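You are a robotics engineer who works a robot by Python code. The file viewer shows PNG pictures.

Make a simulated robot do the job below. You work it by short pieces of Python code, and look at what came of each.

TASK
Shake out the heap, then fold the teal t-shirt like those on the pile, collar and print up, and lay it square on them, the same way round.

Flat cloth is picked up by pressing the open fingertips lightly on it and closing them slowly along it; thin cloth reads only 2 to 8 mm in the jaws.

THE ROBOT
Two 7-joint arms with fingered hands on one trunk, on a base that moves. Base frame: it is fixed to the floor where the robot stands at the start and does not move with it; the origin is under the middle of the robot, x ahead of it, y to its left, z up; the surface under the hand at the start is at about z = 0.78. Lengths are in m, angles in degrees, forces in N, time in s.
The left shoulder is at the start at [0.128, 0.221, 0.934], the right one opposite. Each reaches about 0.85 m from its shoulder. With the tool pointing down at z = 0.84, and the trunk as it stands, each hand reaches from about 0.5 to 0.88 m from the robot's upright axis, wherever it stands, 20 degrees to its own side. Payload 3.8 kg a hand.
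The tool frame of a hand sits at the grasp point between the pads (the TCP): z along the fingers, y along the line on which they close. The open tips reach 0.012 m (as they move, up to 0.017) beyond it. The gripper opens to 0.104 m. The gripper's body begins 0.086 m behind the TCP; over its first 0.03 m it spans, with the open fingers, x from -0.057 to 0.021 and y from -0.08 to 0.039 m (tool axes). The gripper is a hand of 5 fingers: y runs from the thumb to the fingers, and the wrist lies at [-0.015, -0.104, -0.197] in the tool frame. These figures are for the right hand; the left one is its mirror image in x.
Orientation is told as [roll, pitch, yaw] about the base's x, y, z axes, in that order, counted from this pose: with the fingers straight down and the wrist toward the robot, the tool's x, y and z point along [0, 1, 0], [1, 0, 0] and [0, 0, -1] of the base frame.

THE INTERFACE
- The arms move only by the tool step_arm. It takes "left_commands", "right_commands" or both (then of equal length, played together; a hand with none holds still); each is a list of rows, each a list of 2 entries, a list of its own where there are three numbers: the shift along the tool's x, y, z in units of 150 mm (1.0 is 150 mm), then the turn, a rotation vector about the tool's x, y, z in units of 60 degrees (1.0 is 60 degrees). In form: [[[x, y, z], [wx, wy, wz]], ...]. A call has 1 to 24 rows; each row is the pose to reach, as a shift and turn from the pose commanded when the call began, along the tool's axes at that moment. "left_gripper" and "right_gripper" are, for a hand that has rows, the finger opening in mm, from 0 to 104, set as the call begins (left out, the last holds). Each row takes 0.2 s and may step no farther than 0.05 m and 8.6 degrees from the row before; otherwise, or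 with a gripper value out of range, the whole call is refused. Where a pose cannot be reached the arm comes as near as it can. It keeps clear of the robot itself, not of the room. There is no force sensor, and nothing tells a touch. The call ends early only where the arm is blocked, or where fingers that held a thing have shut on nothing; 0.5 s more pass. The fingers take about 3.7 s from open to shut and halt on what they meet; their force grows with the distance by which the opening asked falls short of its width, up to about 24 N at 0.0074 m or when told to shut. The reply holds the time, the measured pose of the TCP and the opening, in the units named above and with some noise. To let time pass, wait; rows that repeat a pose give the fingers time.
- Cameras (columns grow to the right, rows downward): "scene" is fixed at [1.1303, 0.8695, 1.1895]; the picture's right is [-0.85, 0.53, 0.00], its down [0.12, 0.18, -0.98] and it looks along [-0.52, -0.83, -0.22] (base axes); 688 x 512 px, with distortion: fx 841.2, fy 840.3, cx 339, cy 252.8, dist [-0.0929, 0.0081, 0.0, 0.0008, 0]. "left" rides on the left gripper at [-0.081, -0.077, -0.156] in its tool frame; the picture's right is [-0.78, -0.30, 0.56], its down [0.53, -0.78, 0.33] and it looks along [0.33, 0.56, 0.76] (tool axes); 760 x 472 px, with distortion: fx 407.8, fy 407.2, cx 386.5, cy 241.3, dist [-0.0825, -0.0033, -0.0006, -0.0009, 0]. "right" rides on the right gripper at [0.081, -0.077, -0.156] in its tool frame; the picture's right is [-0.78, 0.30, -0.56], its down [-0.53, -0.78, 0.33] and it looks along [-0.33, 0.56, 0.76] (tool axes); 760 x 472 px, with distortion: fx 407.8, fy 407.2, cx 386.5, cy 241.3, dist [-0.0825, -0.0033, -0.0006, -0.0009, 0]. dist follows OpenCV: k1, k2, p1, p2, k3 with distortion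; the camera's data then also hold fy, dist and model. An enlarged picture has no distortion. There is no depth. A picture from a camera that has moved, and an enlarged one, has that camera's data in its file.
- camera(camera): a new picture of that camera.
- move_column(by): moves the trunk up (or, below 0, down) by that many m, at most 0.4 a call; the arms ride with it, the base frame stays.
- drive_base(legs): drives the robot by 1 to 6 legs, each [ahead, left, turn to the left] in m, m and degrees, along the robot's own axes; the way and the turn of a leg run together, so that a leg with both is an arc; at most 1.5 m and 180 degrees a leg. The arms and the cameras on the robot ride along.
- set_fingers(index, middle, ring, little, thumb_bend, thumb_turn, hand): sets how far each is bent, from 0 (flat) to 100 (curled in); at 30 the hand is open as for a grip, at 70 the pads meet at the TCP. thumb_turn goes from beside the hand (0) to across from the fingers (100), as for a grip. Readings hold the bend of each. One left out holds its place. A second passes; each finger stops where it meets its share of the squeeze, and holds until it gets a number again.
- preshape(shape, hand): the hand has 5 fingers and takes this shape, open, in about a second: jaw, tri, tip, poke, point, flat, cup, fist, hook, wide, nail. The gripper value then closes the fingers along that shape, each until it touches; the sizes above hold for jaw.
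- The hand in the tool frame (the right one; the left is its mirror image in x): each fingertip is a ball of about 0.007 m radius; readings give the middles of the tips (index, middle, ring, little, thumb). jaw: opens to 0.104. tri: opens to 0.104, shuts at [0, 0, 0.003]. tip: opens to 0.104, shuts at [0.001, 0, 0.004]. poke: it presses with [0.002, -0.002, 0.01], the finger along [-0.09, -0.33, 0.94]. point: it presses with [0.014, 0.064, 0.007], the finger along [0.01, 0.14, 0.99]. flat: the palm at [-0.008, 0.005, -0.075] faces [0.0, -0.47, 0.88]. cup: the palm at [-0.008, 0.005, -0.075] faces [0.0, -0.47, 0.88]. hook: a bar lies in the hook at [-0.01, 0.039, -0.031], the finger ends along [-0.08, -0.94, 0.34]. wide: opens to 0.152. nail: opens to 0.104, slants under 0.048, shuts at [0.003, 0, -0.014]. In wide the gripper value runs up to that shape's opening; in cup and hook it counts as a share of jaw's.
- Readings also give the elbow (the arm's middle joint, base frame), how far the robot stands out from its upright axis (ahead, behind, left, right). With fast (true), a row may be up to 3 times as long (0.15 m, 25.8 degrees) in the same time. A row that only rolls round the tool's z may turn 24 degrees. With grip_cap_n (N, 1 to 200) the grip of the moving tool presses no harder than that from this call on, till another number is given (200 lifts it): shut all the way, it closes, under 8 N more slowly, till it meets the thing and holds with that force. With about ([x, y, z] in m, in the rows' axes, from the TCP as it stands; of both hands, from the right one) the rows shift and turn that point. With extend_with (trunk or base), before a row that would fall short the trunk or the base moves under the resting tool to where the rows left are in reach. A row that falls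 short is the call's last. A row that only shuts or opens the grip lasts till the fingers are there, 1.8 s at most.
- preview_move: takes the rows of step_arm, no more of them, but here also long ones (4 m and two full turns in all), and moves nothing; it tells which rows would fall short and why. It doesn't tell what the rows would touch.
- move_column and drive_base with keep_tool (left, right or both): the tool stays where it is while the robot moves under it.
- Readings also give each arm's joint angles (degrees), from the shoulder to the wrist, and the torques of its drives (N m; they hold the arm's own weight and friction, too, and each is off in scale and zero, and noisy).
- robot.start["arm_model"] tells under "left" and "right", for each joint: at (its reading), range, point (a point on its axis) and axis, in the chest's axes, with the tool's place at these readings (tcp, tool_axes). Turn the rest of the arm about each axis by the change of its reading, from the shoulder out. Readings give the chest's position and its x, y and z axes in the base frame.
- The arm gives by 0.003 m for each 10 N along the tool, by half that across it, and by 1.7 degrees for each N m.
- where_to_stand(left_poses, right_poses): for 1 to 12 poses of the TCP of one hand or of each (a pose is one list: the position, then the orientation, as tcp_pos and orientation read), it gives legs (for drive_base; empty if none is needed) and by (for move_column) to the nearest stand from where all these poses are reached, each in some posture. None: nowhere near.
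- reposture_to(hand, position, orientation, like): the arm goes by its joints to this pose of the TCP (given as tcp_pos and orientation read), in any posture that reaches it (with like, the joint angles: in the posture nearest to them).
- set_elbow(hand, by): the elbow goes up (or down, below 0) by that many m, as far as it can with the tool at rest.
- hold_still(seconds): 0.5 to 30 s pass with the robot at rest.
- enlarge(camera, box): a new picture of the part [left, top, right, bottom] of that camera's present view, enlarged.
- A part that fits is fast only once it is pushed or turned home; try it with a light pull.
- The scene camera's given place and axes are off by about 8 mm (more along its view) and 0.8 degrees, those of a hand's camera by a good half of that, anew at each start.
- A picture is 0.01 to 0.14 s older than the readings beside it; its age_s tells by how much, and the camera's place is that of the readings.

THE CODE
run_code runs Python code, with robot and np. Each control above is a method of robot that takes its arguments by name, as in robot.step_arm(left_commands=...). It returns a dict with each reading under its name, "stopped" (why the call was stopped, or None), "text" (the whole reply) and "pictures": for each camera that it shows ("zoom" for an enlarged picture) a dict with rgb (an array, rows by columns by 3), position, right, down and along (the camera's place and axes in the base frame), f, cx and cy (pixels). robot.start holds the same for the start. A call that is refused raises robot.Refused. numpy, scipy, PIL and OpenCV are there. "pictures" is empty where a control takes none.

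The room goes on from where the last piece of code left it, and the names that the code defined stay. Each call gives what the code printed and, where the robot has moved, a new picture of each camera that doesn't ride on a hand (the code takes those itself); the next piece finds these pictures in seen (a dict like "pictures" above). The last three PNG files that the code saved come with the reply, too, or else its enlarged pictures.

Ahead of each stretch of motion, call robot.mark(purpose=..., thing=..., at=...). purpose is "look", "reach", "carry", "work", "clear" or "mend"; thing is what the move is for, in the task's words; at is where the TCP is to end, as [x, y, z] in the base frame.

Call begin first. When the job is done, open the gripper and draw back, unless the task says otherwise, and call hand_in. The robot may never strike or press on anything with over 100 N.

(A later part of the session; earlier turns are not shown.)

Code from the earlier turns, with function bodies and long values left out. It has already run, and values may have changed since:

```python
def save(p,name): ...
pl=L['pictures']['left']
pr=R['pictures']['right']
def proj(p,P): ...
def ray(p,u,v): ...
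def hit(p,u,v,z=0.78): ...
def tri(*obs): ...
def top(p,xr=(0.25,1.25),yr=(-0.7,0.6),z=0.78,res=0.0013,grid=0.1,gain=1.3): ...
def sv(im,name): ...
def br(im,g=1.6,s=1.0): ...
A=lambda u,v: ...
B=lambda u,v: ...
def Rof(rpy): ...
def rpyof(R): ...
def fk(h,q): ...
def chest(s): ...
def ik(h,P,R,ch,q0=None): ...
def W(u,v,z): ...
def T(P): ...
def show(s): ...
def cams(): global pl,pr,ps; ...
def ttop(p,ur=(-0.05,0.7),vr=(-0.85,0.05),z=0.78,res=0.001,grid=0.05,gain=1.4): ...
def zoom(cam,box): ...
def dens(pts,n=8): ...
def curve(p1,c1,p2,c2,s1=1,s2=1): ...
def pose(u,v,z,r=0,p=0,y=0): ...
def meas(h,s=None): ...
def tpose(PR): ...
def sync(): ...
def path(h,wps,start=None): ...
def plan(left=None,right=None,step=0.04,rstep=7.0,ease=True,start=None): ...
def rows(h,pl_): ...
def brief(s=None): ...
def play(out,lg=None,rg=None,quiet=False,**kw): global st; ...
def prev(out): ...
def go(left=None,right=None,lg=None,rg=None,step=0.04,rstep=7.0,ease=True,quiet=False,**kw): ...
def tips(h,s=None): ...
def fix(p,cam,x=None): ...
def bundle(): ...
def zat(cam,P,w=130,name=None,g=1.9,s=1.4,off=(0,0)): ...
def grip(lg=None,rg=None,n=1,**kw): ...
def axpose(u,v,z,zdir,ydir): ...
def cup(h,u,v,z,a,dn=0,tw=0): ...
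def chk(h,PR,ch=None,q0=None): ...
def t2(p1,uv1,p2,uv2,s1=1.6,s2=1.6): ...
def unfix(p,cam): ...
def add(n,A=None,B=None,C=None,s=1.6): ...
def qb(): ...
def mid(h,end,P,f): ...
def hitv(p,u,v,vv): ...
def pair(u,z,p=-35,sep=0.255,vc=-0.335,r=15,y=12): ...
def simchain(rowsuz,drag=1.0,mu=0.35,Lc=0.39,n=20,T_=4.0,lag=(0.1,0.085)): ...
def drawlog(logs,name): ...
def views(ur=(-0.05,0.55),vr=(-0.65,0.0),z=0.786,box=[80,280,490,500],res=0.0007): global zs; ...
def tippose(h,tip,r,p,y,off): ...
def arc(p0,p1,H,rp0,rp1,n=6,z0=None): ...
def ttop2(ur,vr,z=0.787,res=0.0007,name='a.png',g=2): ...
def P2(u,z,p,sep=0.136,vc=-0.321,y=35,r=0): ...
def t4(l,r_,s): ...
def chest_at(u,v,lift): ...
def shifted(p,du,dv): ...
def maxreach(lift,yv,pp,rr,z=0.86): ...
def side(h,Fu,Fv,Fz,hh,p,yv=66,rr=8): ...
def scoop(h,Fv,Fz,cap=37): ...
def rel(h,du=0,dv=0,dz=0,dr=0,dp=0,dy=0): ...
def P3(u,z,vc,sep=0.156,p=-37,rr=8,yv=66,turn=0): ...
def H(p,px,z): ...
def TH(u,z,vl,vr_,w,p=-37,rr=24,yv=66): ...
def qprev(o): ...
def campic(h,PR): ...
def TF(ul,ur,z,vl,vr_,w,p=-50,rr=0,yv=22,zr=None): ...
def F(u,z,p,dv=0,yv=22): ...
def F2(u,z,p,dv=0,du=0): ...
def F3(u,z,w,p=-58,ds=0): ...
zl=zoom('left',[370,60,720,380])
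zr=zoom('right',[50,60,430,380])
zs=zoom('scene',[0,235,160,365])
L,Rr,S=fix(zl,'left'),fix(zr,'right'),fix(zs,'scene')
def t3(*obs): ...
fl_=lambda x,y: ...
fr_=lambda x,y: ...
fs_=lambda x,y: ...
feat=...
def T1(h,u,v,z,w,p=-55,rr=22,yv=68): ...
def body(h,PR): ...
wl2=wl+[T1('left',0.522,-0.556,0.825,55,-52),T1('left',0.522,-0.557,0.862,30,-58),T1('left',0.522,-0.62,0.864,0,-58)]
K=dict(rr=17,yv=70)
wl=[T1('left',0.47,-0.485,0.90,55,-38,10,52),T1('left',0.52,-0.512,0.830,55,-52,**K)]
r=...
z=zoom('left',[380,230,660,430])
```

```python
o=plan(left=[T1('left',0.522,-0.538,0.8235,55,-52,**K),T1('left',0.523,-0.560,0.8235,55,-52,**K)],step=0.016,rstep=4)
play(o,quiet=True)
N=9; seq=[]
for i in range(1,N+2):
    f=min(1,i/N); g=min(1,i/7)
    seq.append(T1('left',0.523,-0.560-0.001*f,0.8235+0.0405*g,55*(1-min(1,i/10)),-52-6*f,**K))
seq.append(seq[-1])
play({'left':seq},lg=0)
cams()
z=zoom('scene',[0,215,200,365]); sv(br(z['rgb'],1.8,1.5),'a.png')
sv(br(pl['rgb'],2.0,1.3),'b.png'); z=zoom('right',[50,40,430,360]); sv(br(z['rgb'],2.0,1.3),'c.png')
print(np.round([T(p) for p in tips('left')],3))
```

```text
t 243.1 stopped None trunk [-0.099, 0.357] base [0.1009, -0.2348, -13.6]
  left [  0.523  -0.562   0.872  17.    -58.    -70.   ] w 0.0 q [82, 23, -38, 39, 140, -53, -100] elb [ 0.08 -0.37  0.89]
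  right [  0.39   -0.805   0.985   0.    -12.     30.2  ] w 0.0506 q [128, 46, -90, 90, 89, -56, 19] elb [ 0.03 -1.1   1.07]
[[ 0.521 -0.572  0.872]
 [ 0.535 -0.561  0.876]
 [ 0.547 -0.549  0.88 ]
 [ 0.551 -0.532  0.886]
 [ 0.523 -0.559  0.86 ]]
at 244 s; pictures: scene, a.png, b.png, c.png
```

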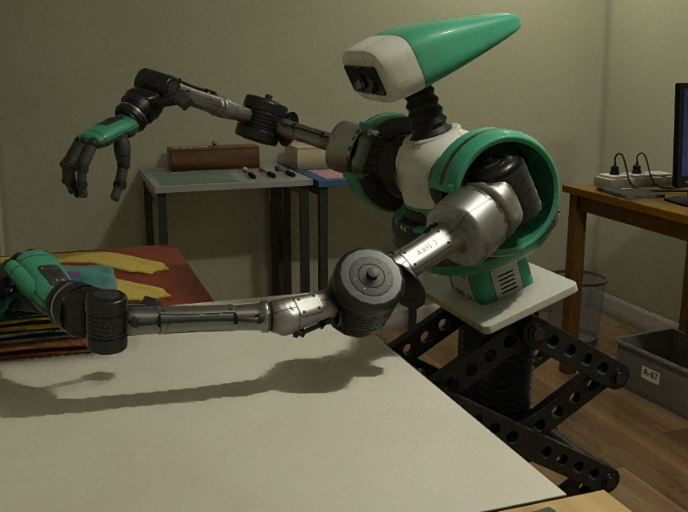

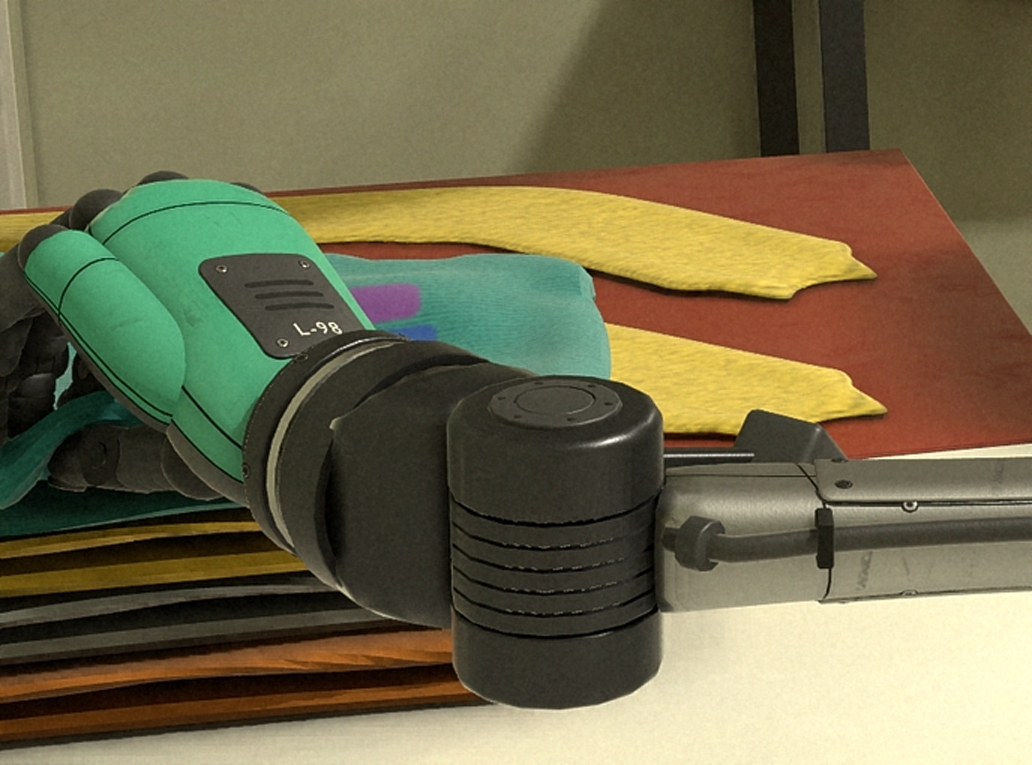

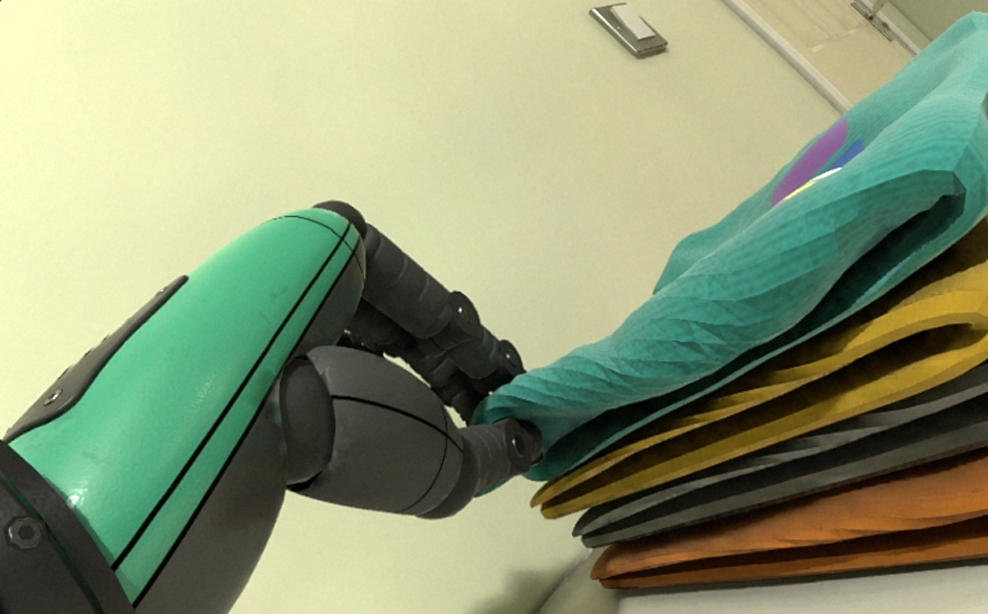

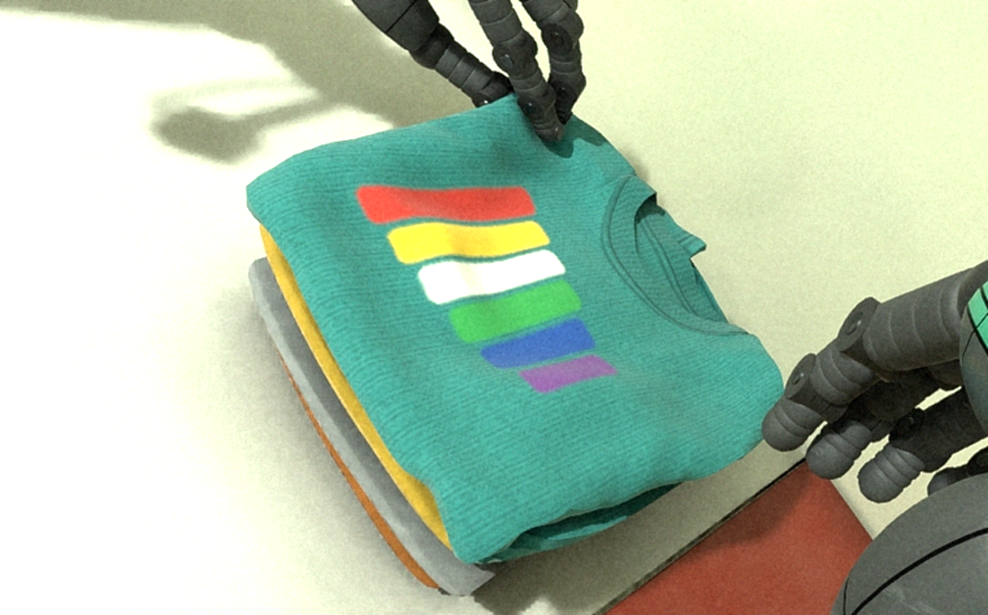

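```python
wl=[T1('left',0.523,-0.572,0.868,0,-60,**K),T1('left',0.522,-0.615,0.868,0,-60,**K)]
o=plan(left=wl,step=0.012,rstep=3)
r=qprev(o); print(len(o['left']),r['text'][:30])
robot.mark(purpose='work',thing='left edge of the teal t-shirt',at=[float(x) for x in wl[-1][0]])
play(o)
cams()
z=zoom('scene',[0,215,200,365]); sv(br(z['rgb'],1.8,1.5),'a.png')
sv(br(pl['rgb'],2.0,1.3),'b.png'); z=zoom('right',[50,40,430,360]); sv(br(z['rgb'],2.0,1.3),'c.png')
```

```text
6 every row is in reach
left fin
t 245.3 stopped None trunk [-0.099, 0.357] base [0.1009, -0.2348, -13.6]
  left [  0.522  -0.616   0.878  16.8   -59.9   -69.8  ] w 0.0 q [80, 19, -37, 44, 138, -47, -100] elb [ 0.08 -0.39  0.88]
  right [  0.39   -0.805   0.985   0.    -12.     30.2  ] w 0.0506 q [128, 46, -90, 90, 89, -56, 19] elb [ 0.03 -1.1   1.07]
at 245 s; pictures: scene, a.png, b.png, c.png
```

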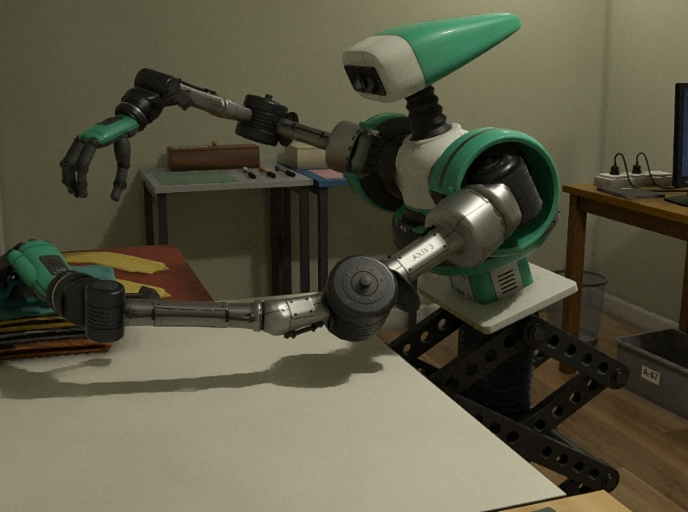

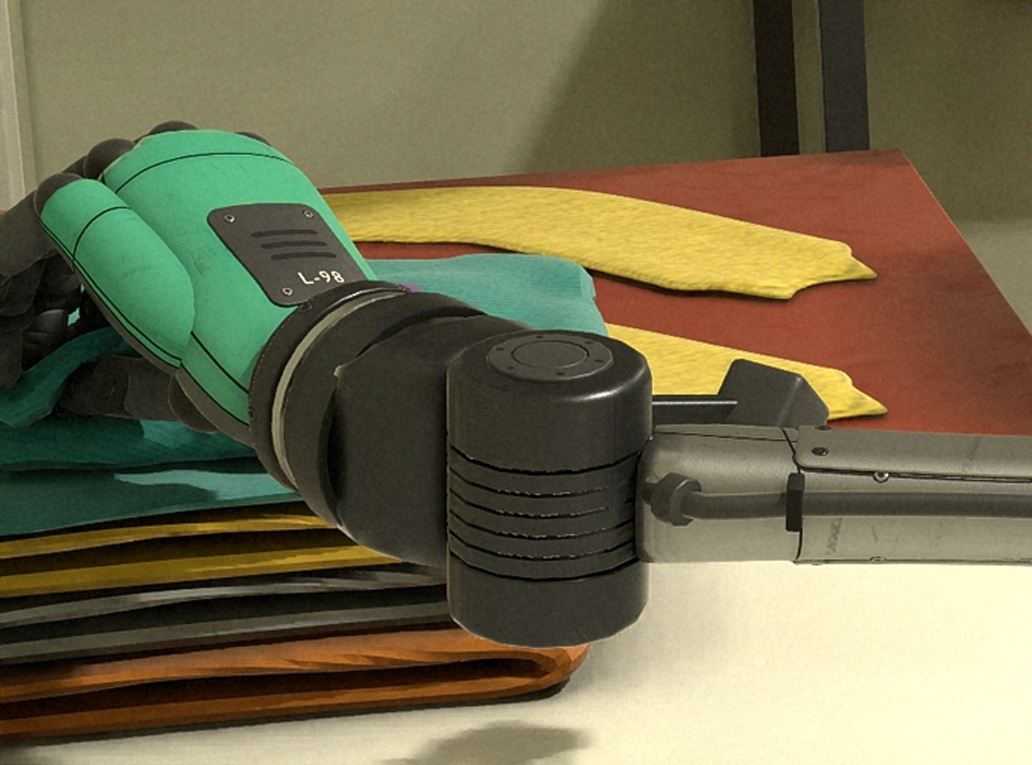

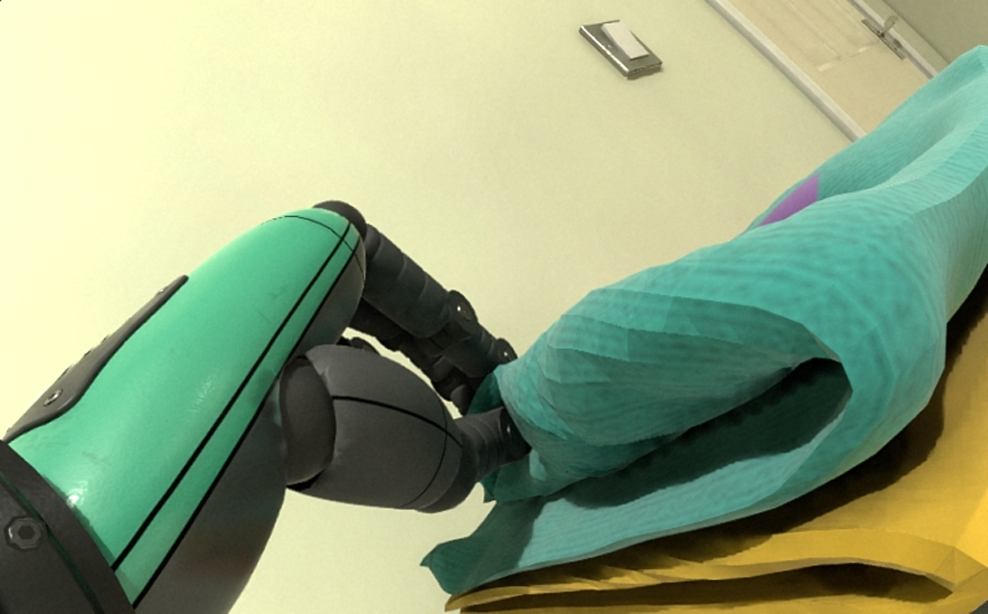

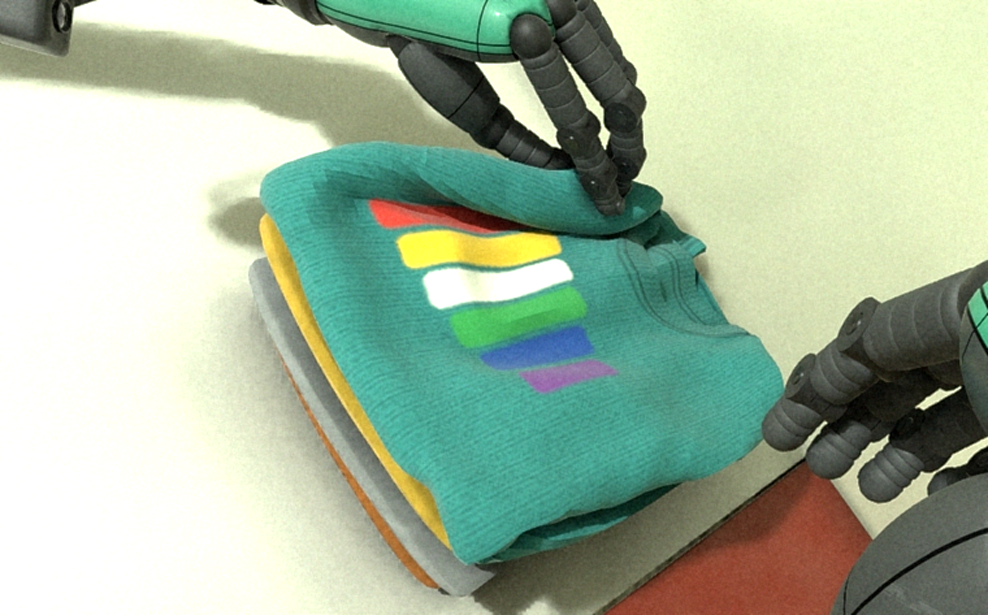

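```python
wl=[T1('left',0.523,-0.590,0.869,0,-59,**K),T1('left',0.523,-0.564,0.864,0,-56,**K)]
o=plan(left=wl,step=0.014,rstep=3)
robot.mark(purpose='mend',thing='left edge of the teal t-shirt',at=[float(x) for x in wl[-1][0]])
play(o,quiet=True)
seq=[]
path_=[(-0.563,0.861,5),(-0.562,0.854,11),(-0.560,0.845,16),(-0.557,0.836,22),(-0.552,0.829,28),(-0.545,0.825,33),(-0.537,0.824,39),(-0.529,0.825,44),(-0.524,0.827,50),(-0.522,0.829,56),(-0.522,0.830,61),(-0.523,0.831,67),(-0.524,0.831,72),(-0.524,0.831,75)]
for i,(v,z_,w_) in enumerate(path_):
    seq.append(T1('left',0.525,v,z_,w_,-56+max(0,i-4)/9*22,rr=17+max(0,i-4)/9*3,yv=70))
r=qprev({'left':seq}); print(r['text'][:30])
play({'left':seq},lg=75)
cams()
z=zoom('scene',[0,215,200,365]); sv(br(z['rgb'],1.8,1.5),'a.png')
sv(br(pl['rgb'],2.0,1.3),'b.png'); z=zoom('right',[50,40,430,360]); sv(br(z['rgb'],2.0,1.3),'c.png')
print(np.round([T(p) for p in tips('left')],3))
```

```text
every row is in reach
left fin
t 250.0 stopped None trunk [-0.099, 0.357] base [0.1009, -0.2348, -13.6]
  left [  0.537  -0.558   0.86   20.2   -34.1   -70.   ] w 0.075 q [92, 24, -51, 39, 117, -50, -84] elb [ 0.09 -0.37  0.94]
  right [  0.39   -0.805   0.985   0.    -12.     30.2  ] w 0.0506 q [128, 46, -90, 90, 89, -56, 19] elb [ 0.03 -1.1   1.07]
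[[ 0.547 -0.596  0.88 ]
 [ 0.561 -0.588  0.885]
 [ 0.573 -0.578  0.893]
 [ 0.579 -0.567  0.908]
 [ 0.525 -0.523  0.832]]
at 250 s; pictures: scene, a.png, b.png, c.png
```

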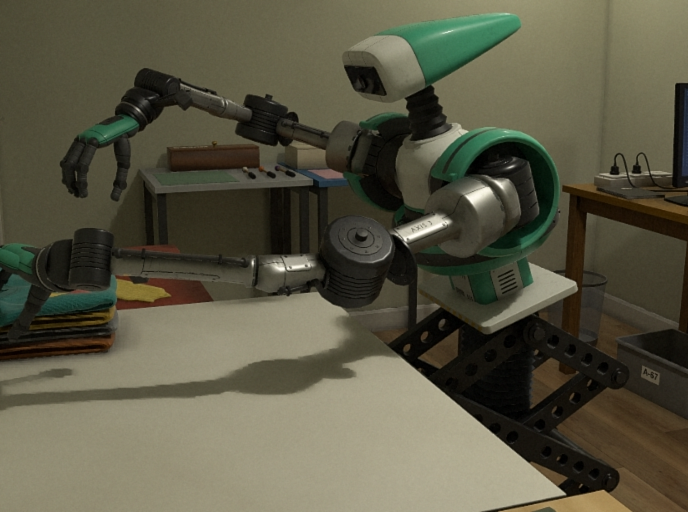

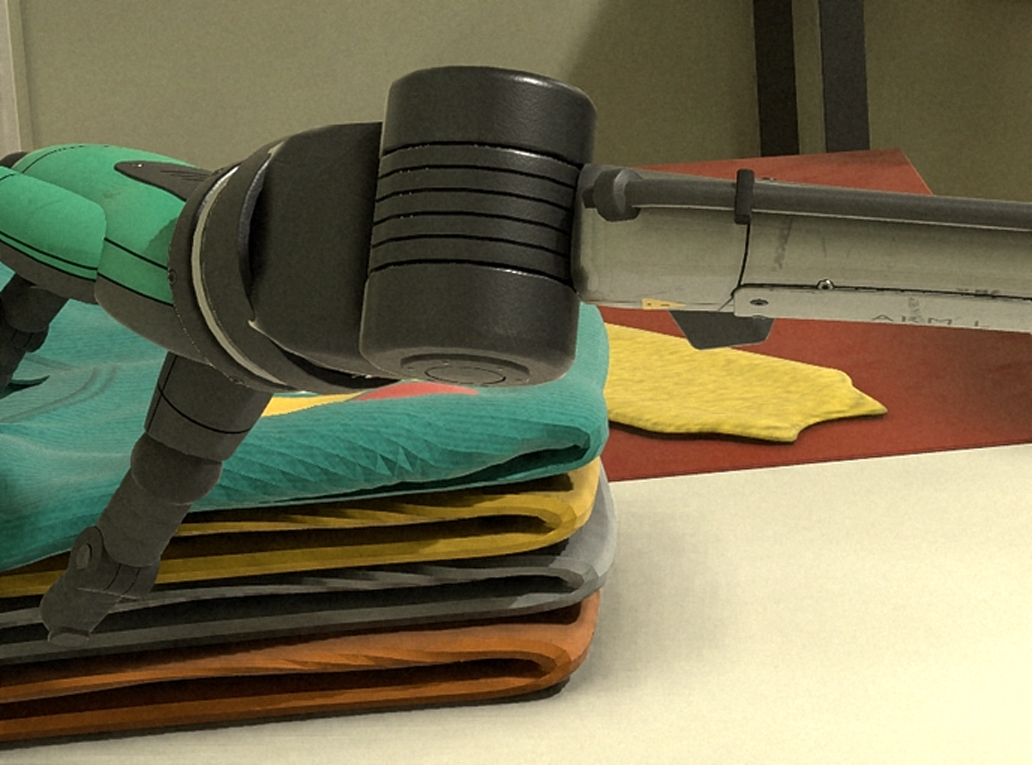

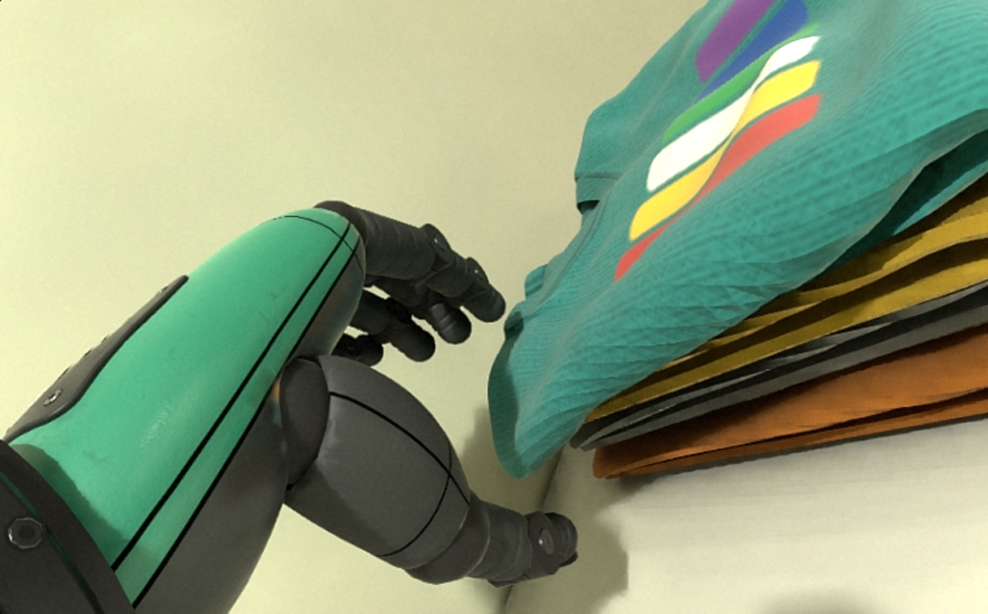

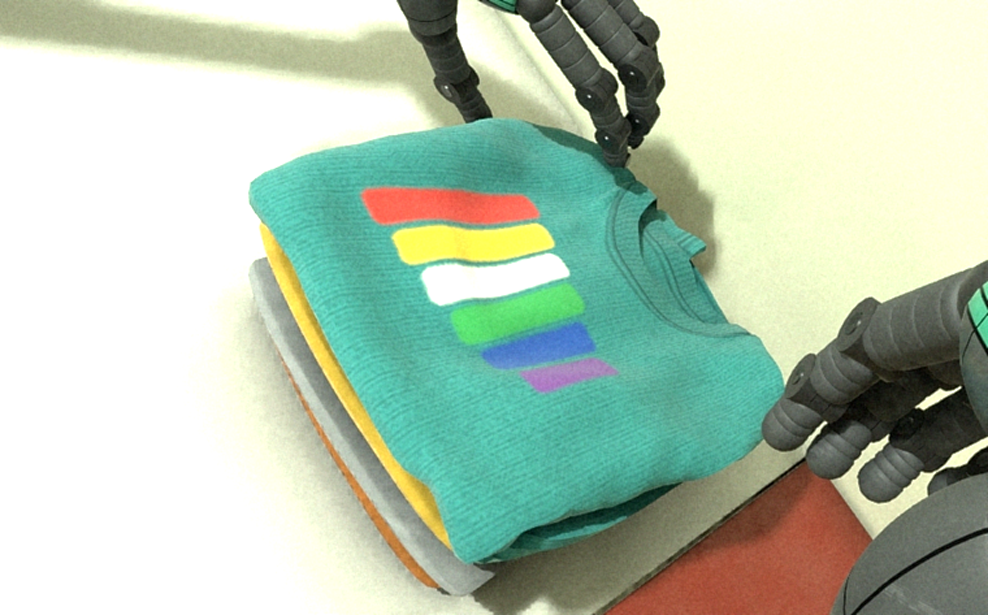

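```python
K2=dict(p=-32,rr=20,yv=70)
wl=[T1('left',0.527,-0.538,0.8365,82,**K2),T1('left',0.528,-0.548,0.840,88,**K2),T1('left',0.528,-0.561,0.849,88,**K2),T1('left',0.528,-0.575,0.858,88,**K2),T1('left',0.528,-0.592,0.860,88,**K2)]
o=plan(left=wl,step=0.009,rstep=3)
r=qprev(o); print(len(o['left']),r['text'][:30])
robot.mark(purpose='work',thing='left edge of the teal t-shirt',at=[float(x) for x in wl[-1][0]])
play(o,lg=88)
cams()
z=zoom('scene',[0,215,200,365]); sv(br(z['rgb'],1.8,1.5),'a.png')
sv(br(pl['rgb'],2.0,1.3),'b.png'); z=zoom('right',[50,40,430,360]); sv(br(z['rgb'],2.0,1.3),'c.png')
print(np.round([T(p) for p in tips('left')],3))
```

```text
10 every row is in reach
left fin
t 252.4 stopped None trunk [-0.099, 0.357] base [0.1009, -0.2348, -13.6]
  left [  0.542  -0.632   0.89   20.    -32.    -69.8  ] w 0.0879 q [98, 17, -58, 39, 114, -46, -74] elb [ 0.11 -0.41  0.96]
  right [  0.39   -0.805   0.985   0.    -12.     30.2  ] w 0.0506 q [128, 46, -90, 90, 89, -56, 19] elb [ 0.03 -1.1   1.07]
[[ 0.554 -0.676  0.912]
 [ 0.568 -0.669  0.917]
 [ 0.581 -0.66   0.925]
 [ 0.585 -0.646  0.943]
 [ 0.528 -0.591  0.86 ]]
at 252 s; pictures: scene, a.png, b.png, c.png
```

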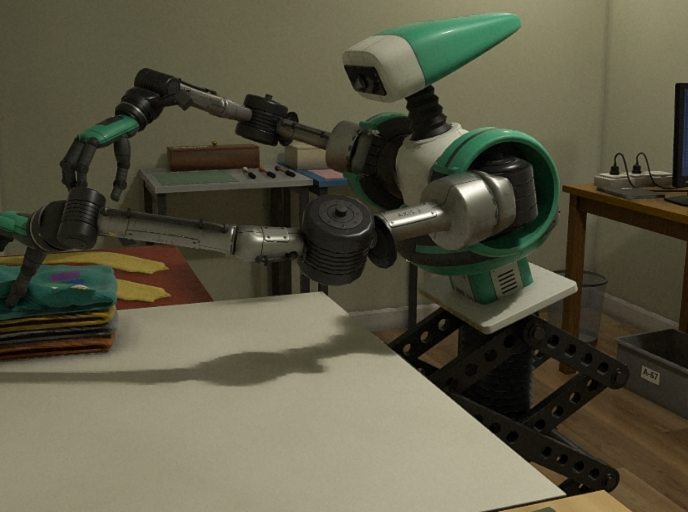

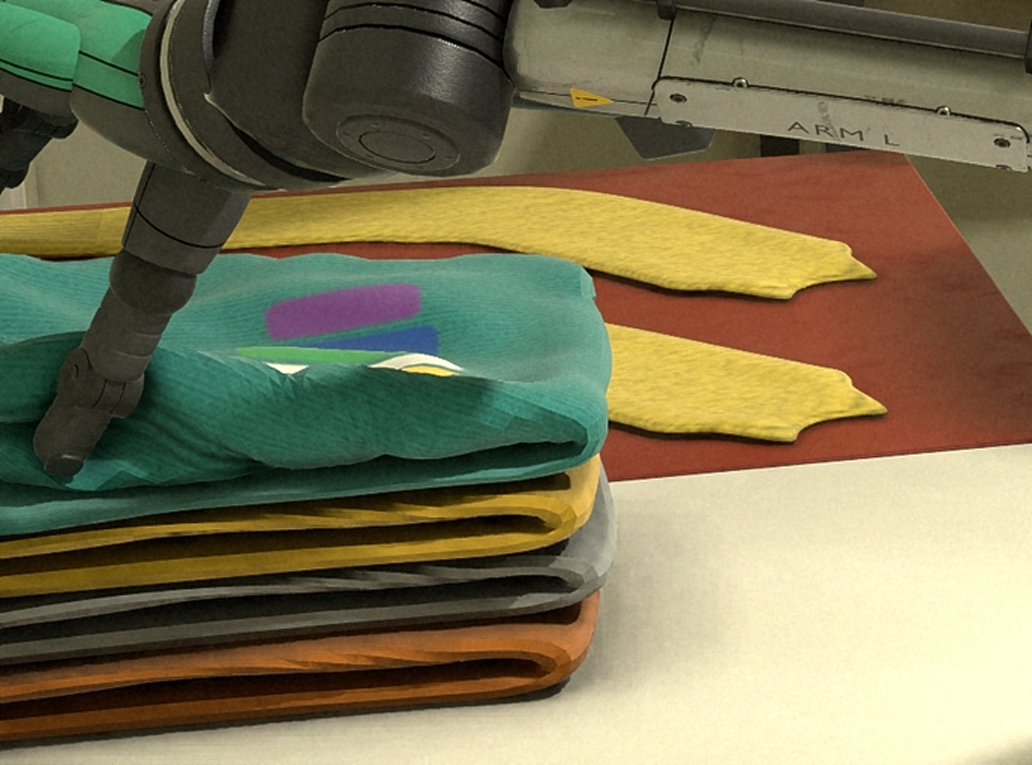

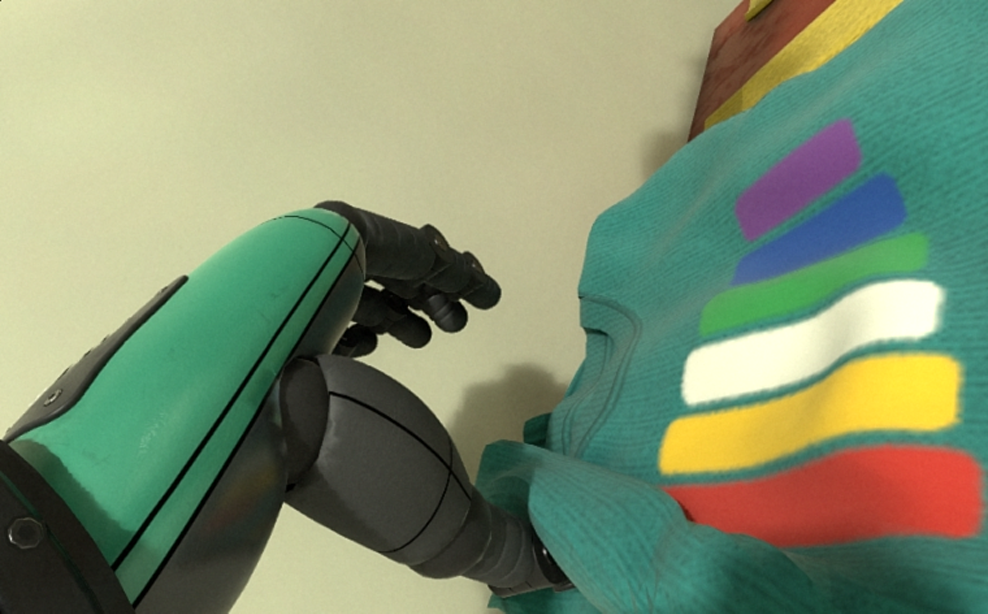

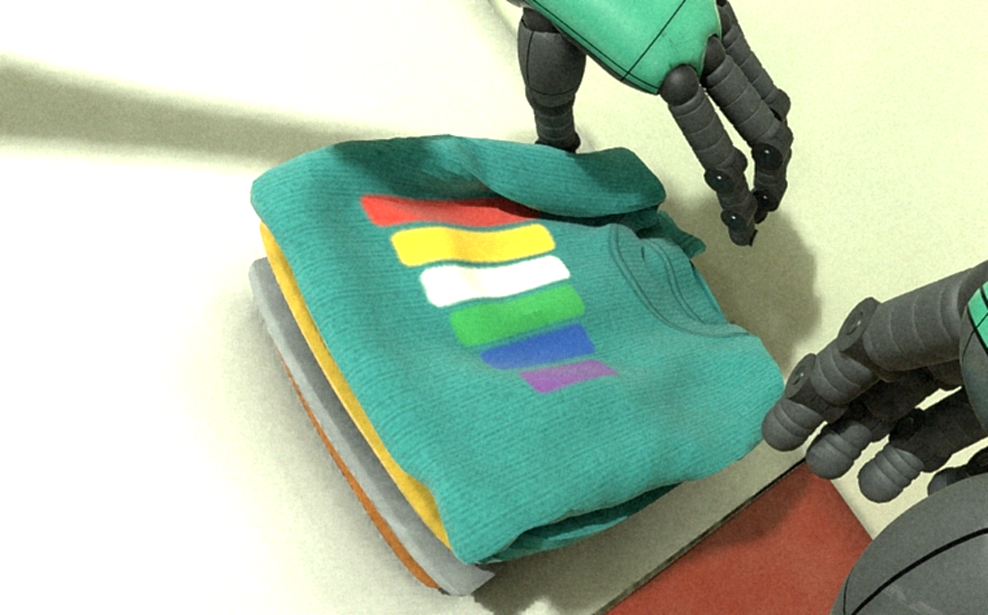

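```python
wl=[T1('left',0.530,-0.565,0.858,80,-32,20,70),T1('left',0.535,-0.535,0.842,66,-35,21,70),T1('left',0.545,-0.515,0.828,55,-42,24,70)]
o=plan(left=wl,step=0.012,rstep=3)
r=qprev(o); print(len(o['left']),r['text'][:30])
robot.mark(purpose='mend',thing='left edge of the teal t-shirt',at=[float(x) for x in wl[-1][0]])
play(o,lg=55)
cams()
z=zoom('scene',[0,215,200,365]); sv(br(z['rgb'],1.8,1.5),'a.png')
sv(br(pl['rgb'],2.0,1.3),'b.png'); z=zoom('right',[50,40,430,360]); sv(br(z['rgb'],2.0,1.3),'c.png')
print(np.round([T(p) for p in tips('left')],3))
```

```text
9 every row is in reach
left fin
t 254.6 stopped None trunk [-0.099, 0.357] base [0.1009, -0.2348, -13.6]
  left [  0.553  -0.538   0.854  23.7   -41.9   -69.7  ] w 0.0547 q [89, 22, -42, 33, 123, -50, -96] elb [ 0.09 -0.38  0.92]
  right [  0.39   -0.805   0.985   0.    -12.     30.2  ] w 0.0506 q [128, 46, -90, 90, 89, -56, 19] elb [ 0.03 -1.1   1.07]
[[ 0.56  -0.567  0.872]
 [ 0.573 -0.558  0.878]
 [ 0.583 -0.547  0.886]
 [ 0.589 -0.534  0.9  ]
 [ 0.545 -0.514  0.829]]
at 255 s; pictures: scene, a.png, b.png, c.png
```

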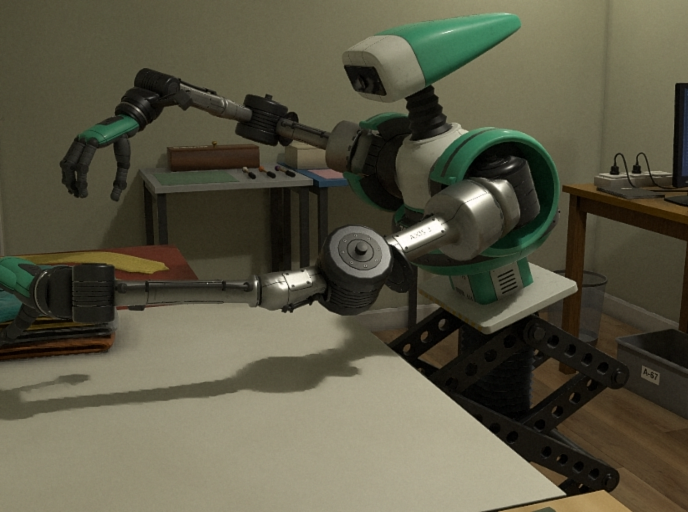

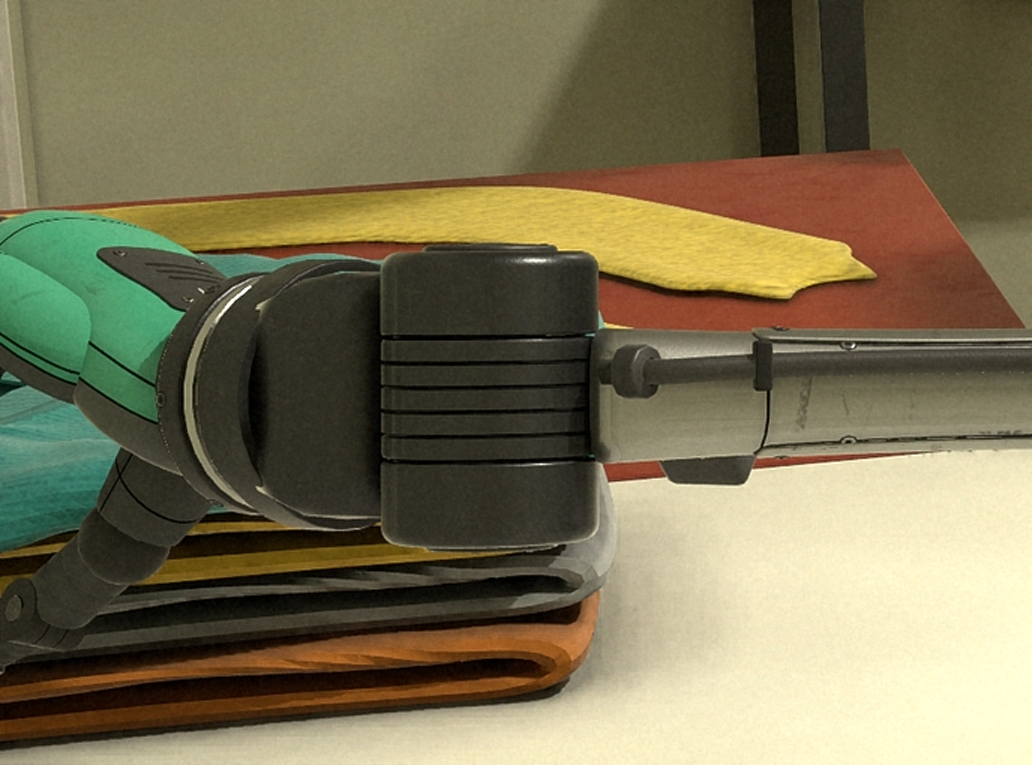

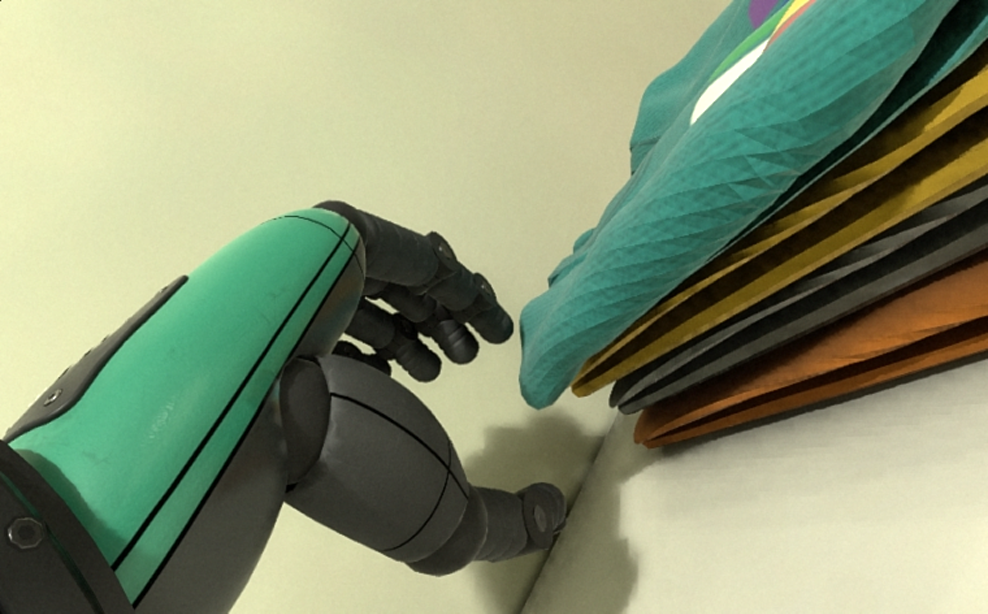

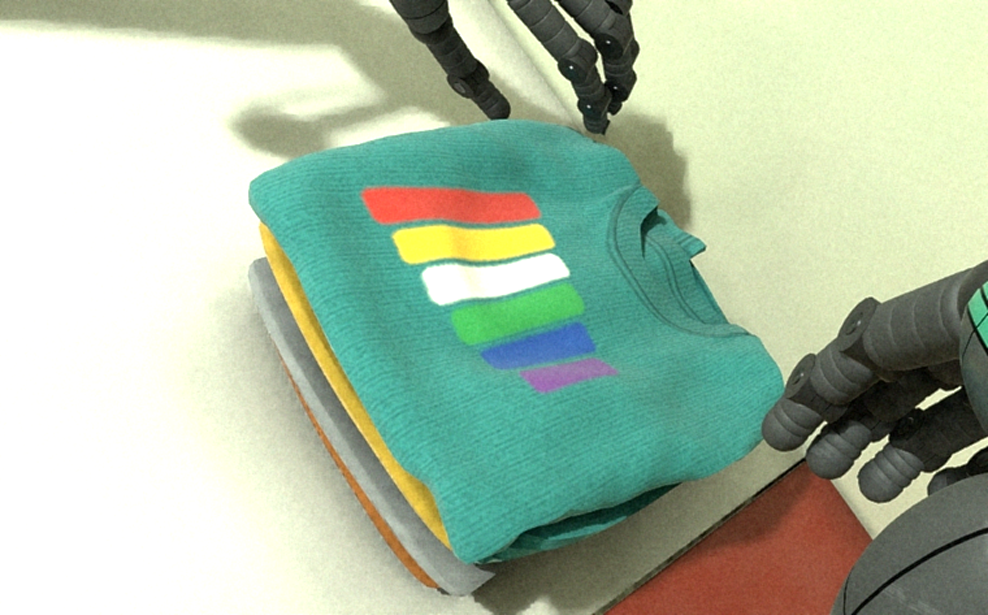

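```python
wr=[T1('right',0.47,-0.85,0.92,50,-32,12,52),T1('right',0.545,-0.818,0.853,50,-45,24,70)]
o=plan(right=wr,step=0.028,rstep=6)
r=qprev(o); print(len(o['right']),r['text'][:30],body('right',wr[-1]))
if r['text'].startswith('every row'):
    robot.mark(purpose='mend',thing='right shoulder of the teal t-shirt',at=[float(x) for x in wr[-1][0]])
    play(o)
cams()
sv(br(pr['rgb'],2.0,1.3),'a.png'); z=zoom('right',[130,200,430,420]); sv(br(z['rgb'],2.6,1.3),'b.png'); ZR=fix(z,'right')
print(np.round([T(p) for p in tips('right')],3))
```

```text
9 every row is in reach
right fi {'cam': [0.377, -0.874, 0.902], 'wrist': [0.419, -0.967, 0.937], 'heel': [0.472, -0.897, 0.887]}
t 256.8 stopped None trunk [-0.099, 0.357] base [0.1009, -0.2348, -13.6]
  left [  0.553  -0.538   0.854  23.8   -41.8   -69.7  ] w 0.0547 q [89, 22, -42, 33, 123, -50, -96] elb [ 0.09 -0.38  0.92]
  right [  0.552  -0.797   0.878 -24.    -45.1    69.7  ] w 0.0506 q [90, 22, -50, 40, 130, -42, -93] elb [ 0.09 -1.    0.92]
[[ 0.557 -0.771  0.897]
 [ 0.571 -0.781  0.901]
 [ 0.58  -0.792  0.91 ]
 [ 0.585 -0.806  0.922]
 [ 0.546 -0.817  0.853]]
at 257 s; pictures: scene, a.png, b.png
```

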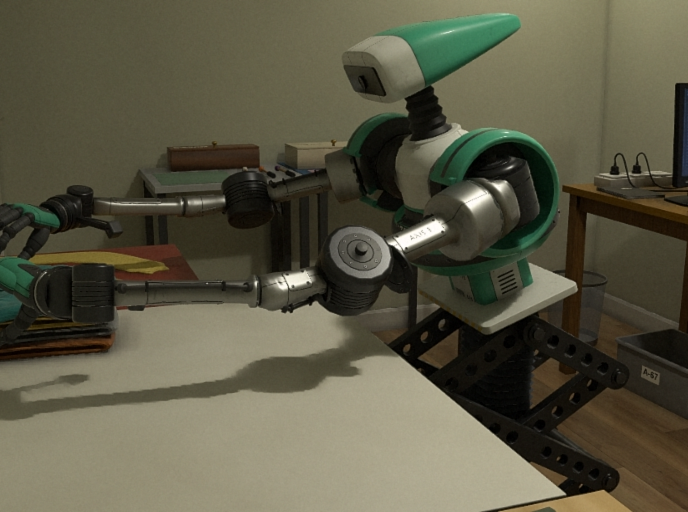

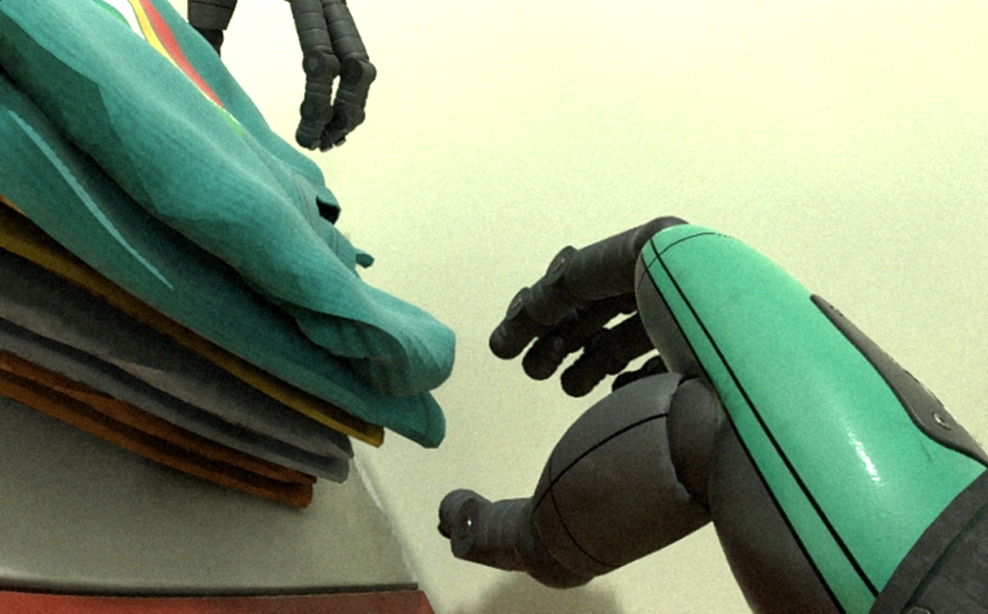

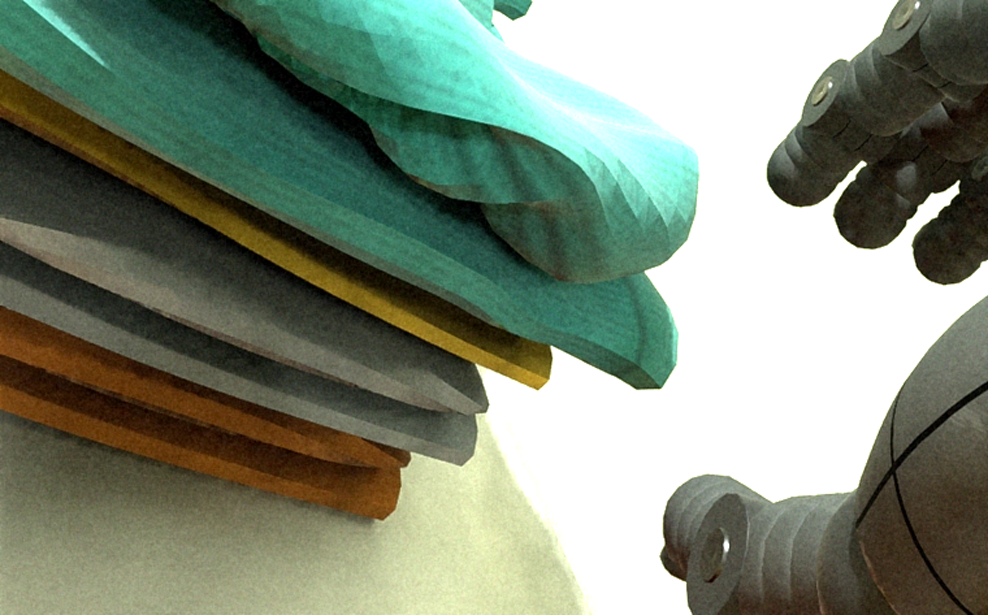

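```python
for n,px in [('hem corner',(660,385)),('hem far',(675,340)),('bottom edge mid',(400,278)),('bottom edge near',(150,150)),('roll edge',(520,130)),('roll edge2',(590,185)),('roll low',(570,280)),('roll tip',(697,170)),('roll under',(450,195)),('yellow corner',(545,385))]:
    print(n,[np.round(hitv(ZR,px[0]/1.3,px[1]/1.3,vv),3).tolist() for vv in (-0.755,-0.765,-0.775)])
def B2(u,z,sep,p,rr,yv,vc_=-0.667,w=0):
    return T1('left',u,vc_+sep/2,z,w,p,rr,yv),T1('right',u,vc_-sep/2,z,w,p,rr,yv)
arc=[B2(0.545,0.875,0.20,-42,24,70),B2(0.505,0.95,0.198,-38,15,74),B2(0.44,0.998,0.196,-34,4,80),B2(0.37,1.005,0.195,-32,-6,86),B2(0.295,0.965,0.195,-32,-15,92),B2(0.245,0.89,0.195,-32,-20,96),B2(0.235,0.83,0.195,-32,-22,98),B2(0.235,0.803,0.195,-32,-22,98)]
o=plan(left=[a for a,b in arc],right=[b for a,b in arc],step=0.03,rstep=6)
r=qprev(o); print(len(o['left']),r['text'][:900])
print(body('left',arc[-1][0]),body('right',arc[-1][1]))
```

```text
hem corner [[0.629, -0.755, 0.831], [0.608, -0.765, 0.837], [0.586, -0.775, 0.843]]
hem far [[0.614, -0.755, 0.844], [0.594, -0.765, 0.849], [0.573, -0.775, 0.854]]
bottom edge mid [[0.527, -0.755, 0.829], [0.514, -0.765, 0.835], [0.501, -0.775, 0.841]]
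bottom edge near [[0.472, -0.755, 0.831], [0.464, -0.765, 0.837], [0.455, -0.775, 0.843]]
roll edge [[0.515, -0.755, 0.864], [0.503, -0.765, 0.867], [0.491, -0.775, 0.87]]
roll edge2 [[0.54, -0.755, 0.863], [0.526, -0.765, 0.867], [0.512, -0.775, 0.87]]
roll low [[0.562, -0.755, 0.845], [0.546, -0.765, 0.849], [0.531, -0.775, 0.854]]
roll tip [[0.559, -0.755, 0.879], [0.543, -0.765, 0.881], [0.528, -0.775, 0.883]]
roll under [[0.517, -0.755, 0.847], [0.505, -0.765, 0.852], [0.493, -0.775, 0.857]]
yellow corner [[0.591, -0.755, 0.819], [0.573, -0.765, 0.826], [0.555, -0.775, 0.833]]
21 every row is in reach
left fingertips at the last pose, as now bent (base frame): [[0.611, -0.27, 0.826], [0.624, -0.28, 0.822], [0.64, -0.287, 0.819], [0.658, -0.293, 0.825], [0.638, -0.219, 0.789]]
right fingertips at the last pose, as now bent (base frame): [[0.581, -0.395, 0.825], [0.597, -0.393, 0.82], [0.615, -0.393, 0.818], [0.633, -0.396, 0.823], [0.582, -0.45, 0.79]]
{'cam': [0.241, -0.417, 0.917], 'wrist': [0.347, -0.407, 0.905], 'heel': [0.289, -0.465, 0.846]} {'cam': [0.241, -0.917, 0.917], 'wrist': [0.347, -0.927, 0.905], 'heel': [0.289, -0.869, 0.846]}
at 257 s; pictures: scene
```

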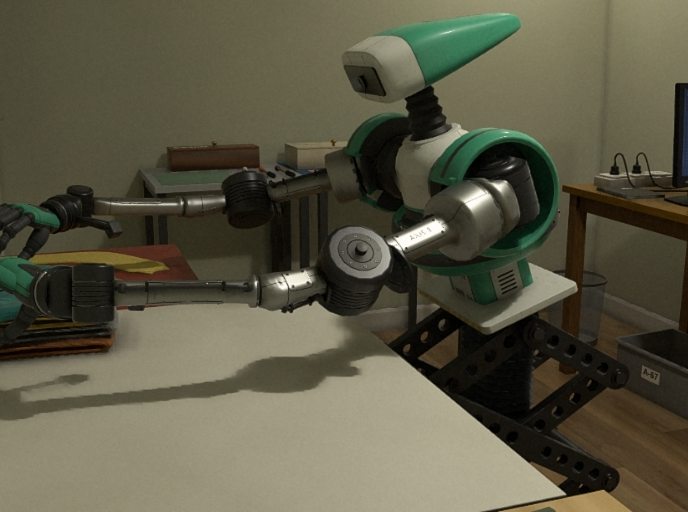

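```python
o=plan(left=[T1('left',0.544,-0.536,0.825,55,-49,23,70),T1('left',0.543,-0.561,0.826,55,-52,22,70)],
       right=[T1('right',0.538,-0.798,0.855,50,-47,23,70),T1('right',0.532,-0.776,0.856,50,-48,22,70)],step=0.016,rstep=4)
r=qprev(o); print(r['text'][:30])
play(o,quiet=True)
o={'left':[],'right':[]}
for i in range(1,11):
    f=min(1,i/9); g=min(1,i/7)
    o['left'].append(T1('left',0.543,-0.561-0.003*f,0.826+0.036*g,55*(1-i/10),-52+4*f,22,70))
    o['right'].append(T1('right',0.532,-0.776+0.014*min(1,i/6),0.856+0.004*f,50*(1-f),-48,22,70))
for h in o: o[h].append(o[h][-1])
play(o,lg=0,rg=0)
cams()
z=zoom('scene',[0,215,200,365]); sv(br(z['rgb'],1.8,1.5),'a.png')
sv(br(pl['rgb'],2.0,1.3),'b.png'); sv(br(pr['rgb'],2.0,1.3),'c.png')
for h in ('left','right'): print(np.round([T(p) for p in tips(h)],3))
```

```text
every row is in reach
left fin
t 260.8 stopped None trunk [-0.099, 0.357] base [0.1009, -0.2348, -13.6]
  left [  0.544  -0.567   0.87   21.8   -48.1   -69.8  ] w 0.0 q [86, 22, -42, 40, 128, -47, -95] elb [ 0.09 -0.38  0.91]
  right [  0.533  -0.758   0.868 -22.1   -48.     70.   ] w 0.0 q [84, 22, -49, 49, 130, -38, -91] elb [ 0.08 -1.    0.9 ]
[[ 0.541 -0.574  0.866]
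 [ 0.556 -0.566  0.873]
 [ 0.565 -0.551  0.876]
 [ 0.57  -0.536  0.89 ]
 [ 0.544 -0.562  0.859]]
[[ 0.532 -0.747  0.867]
 [ 0.546 -0.763  0.87 ]
 [ 0.554 -0.774  0.875]
 [ 0.559 -0.787  0.888]
 [ 0.533 -0.76   0.861]]
at 261 s; pictures: scene, a.png, b.png, c.png
```

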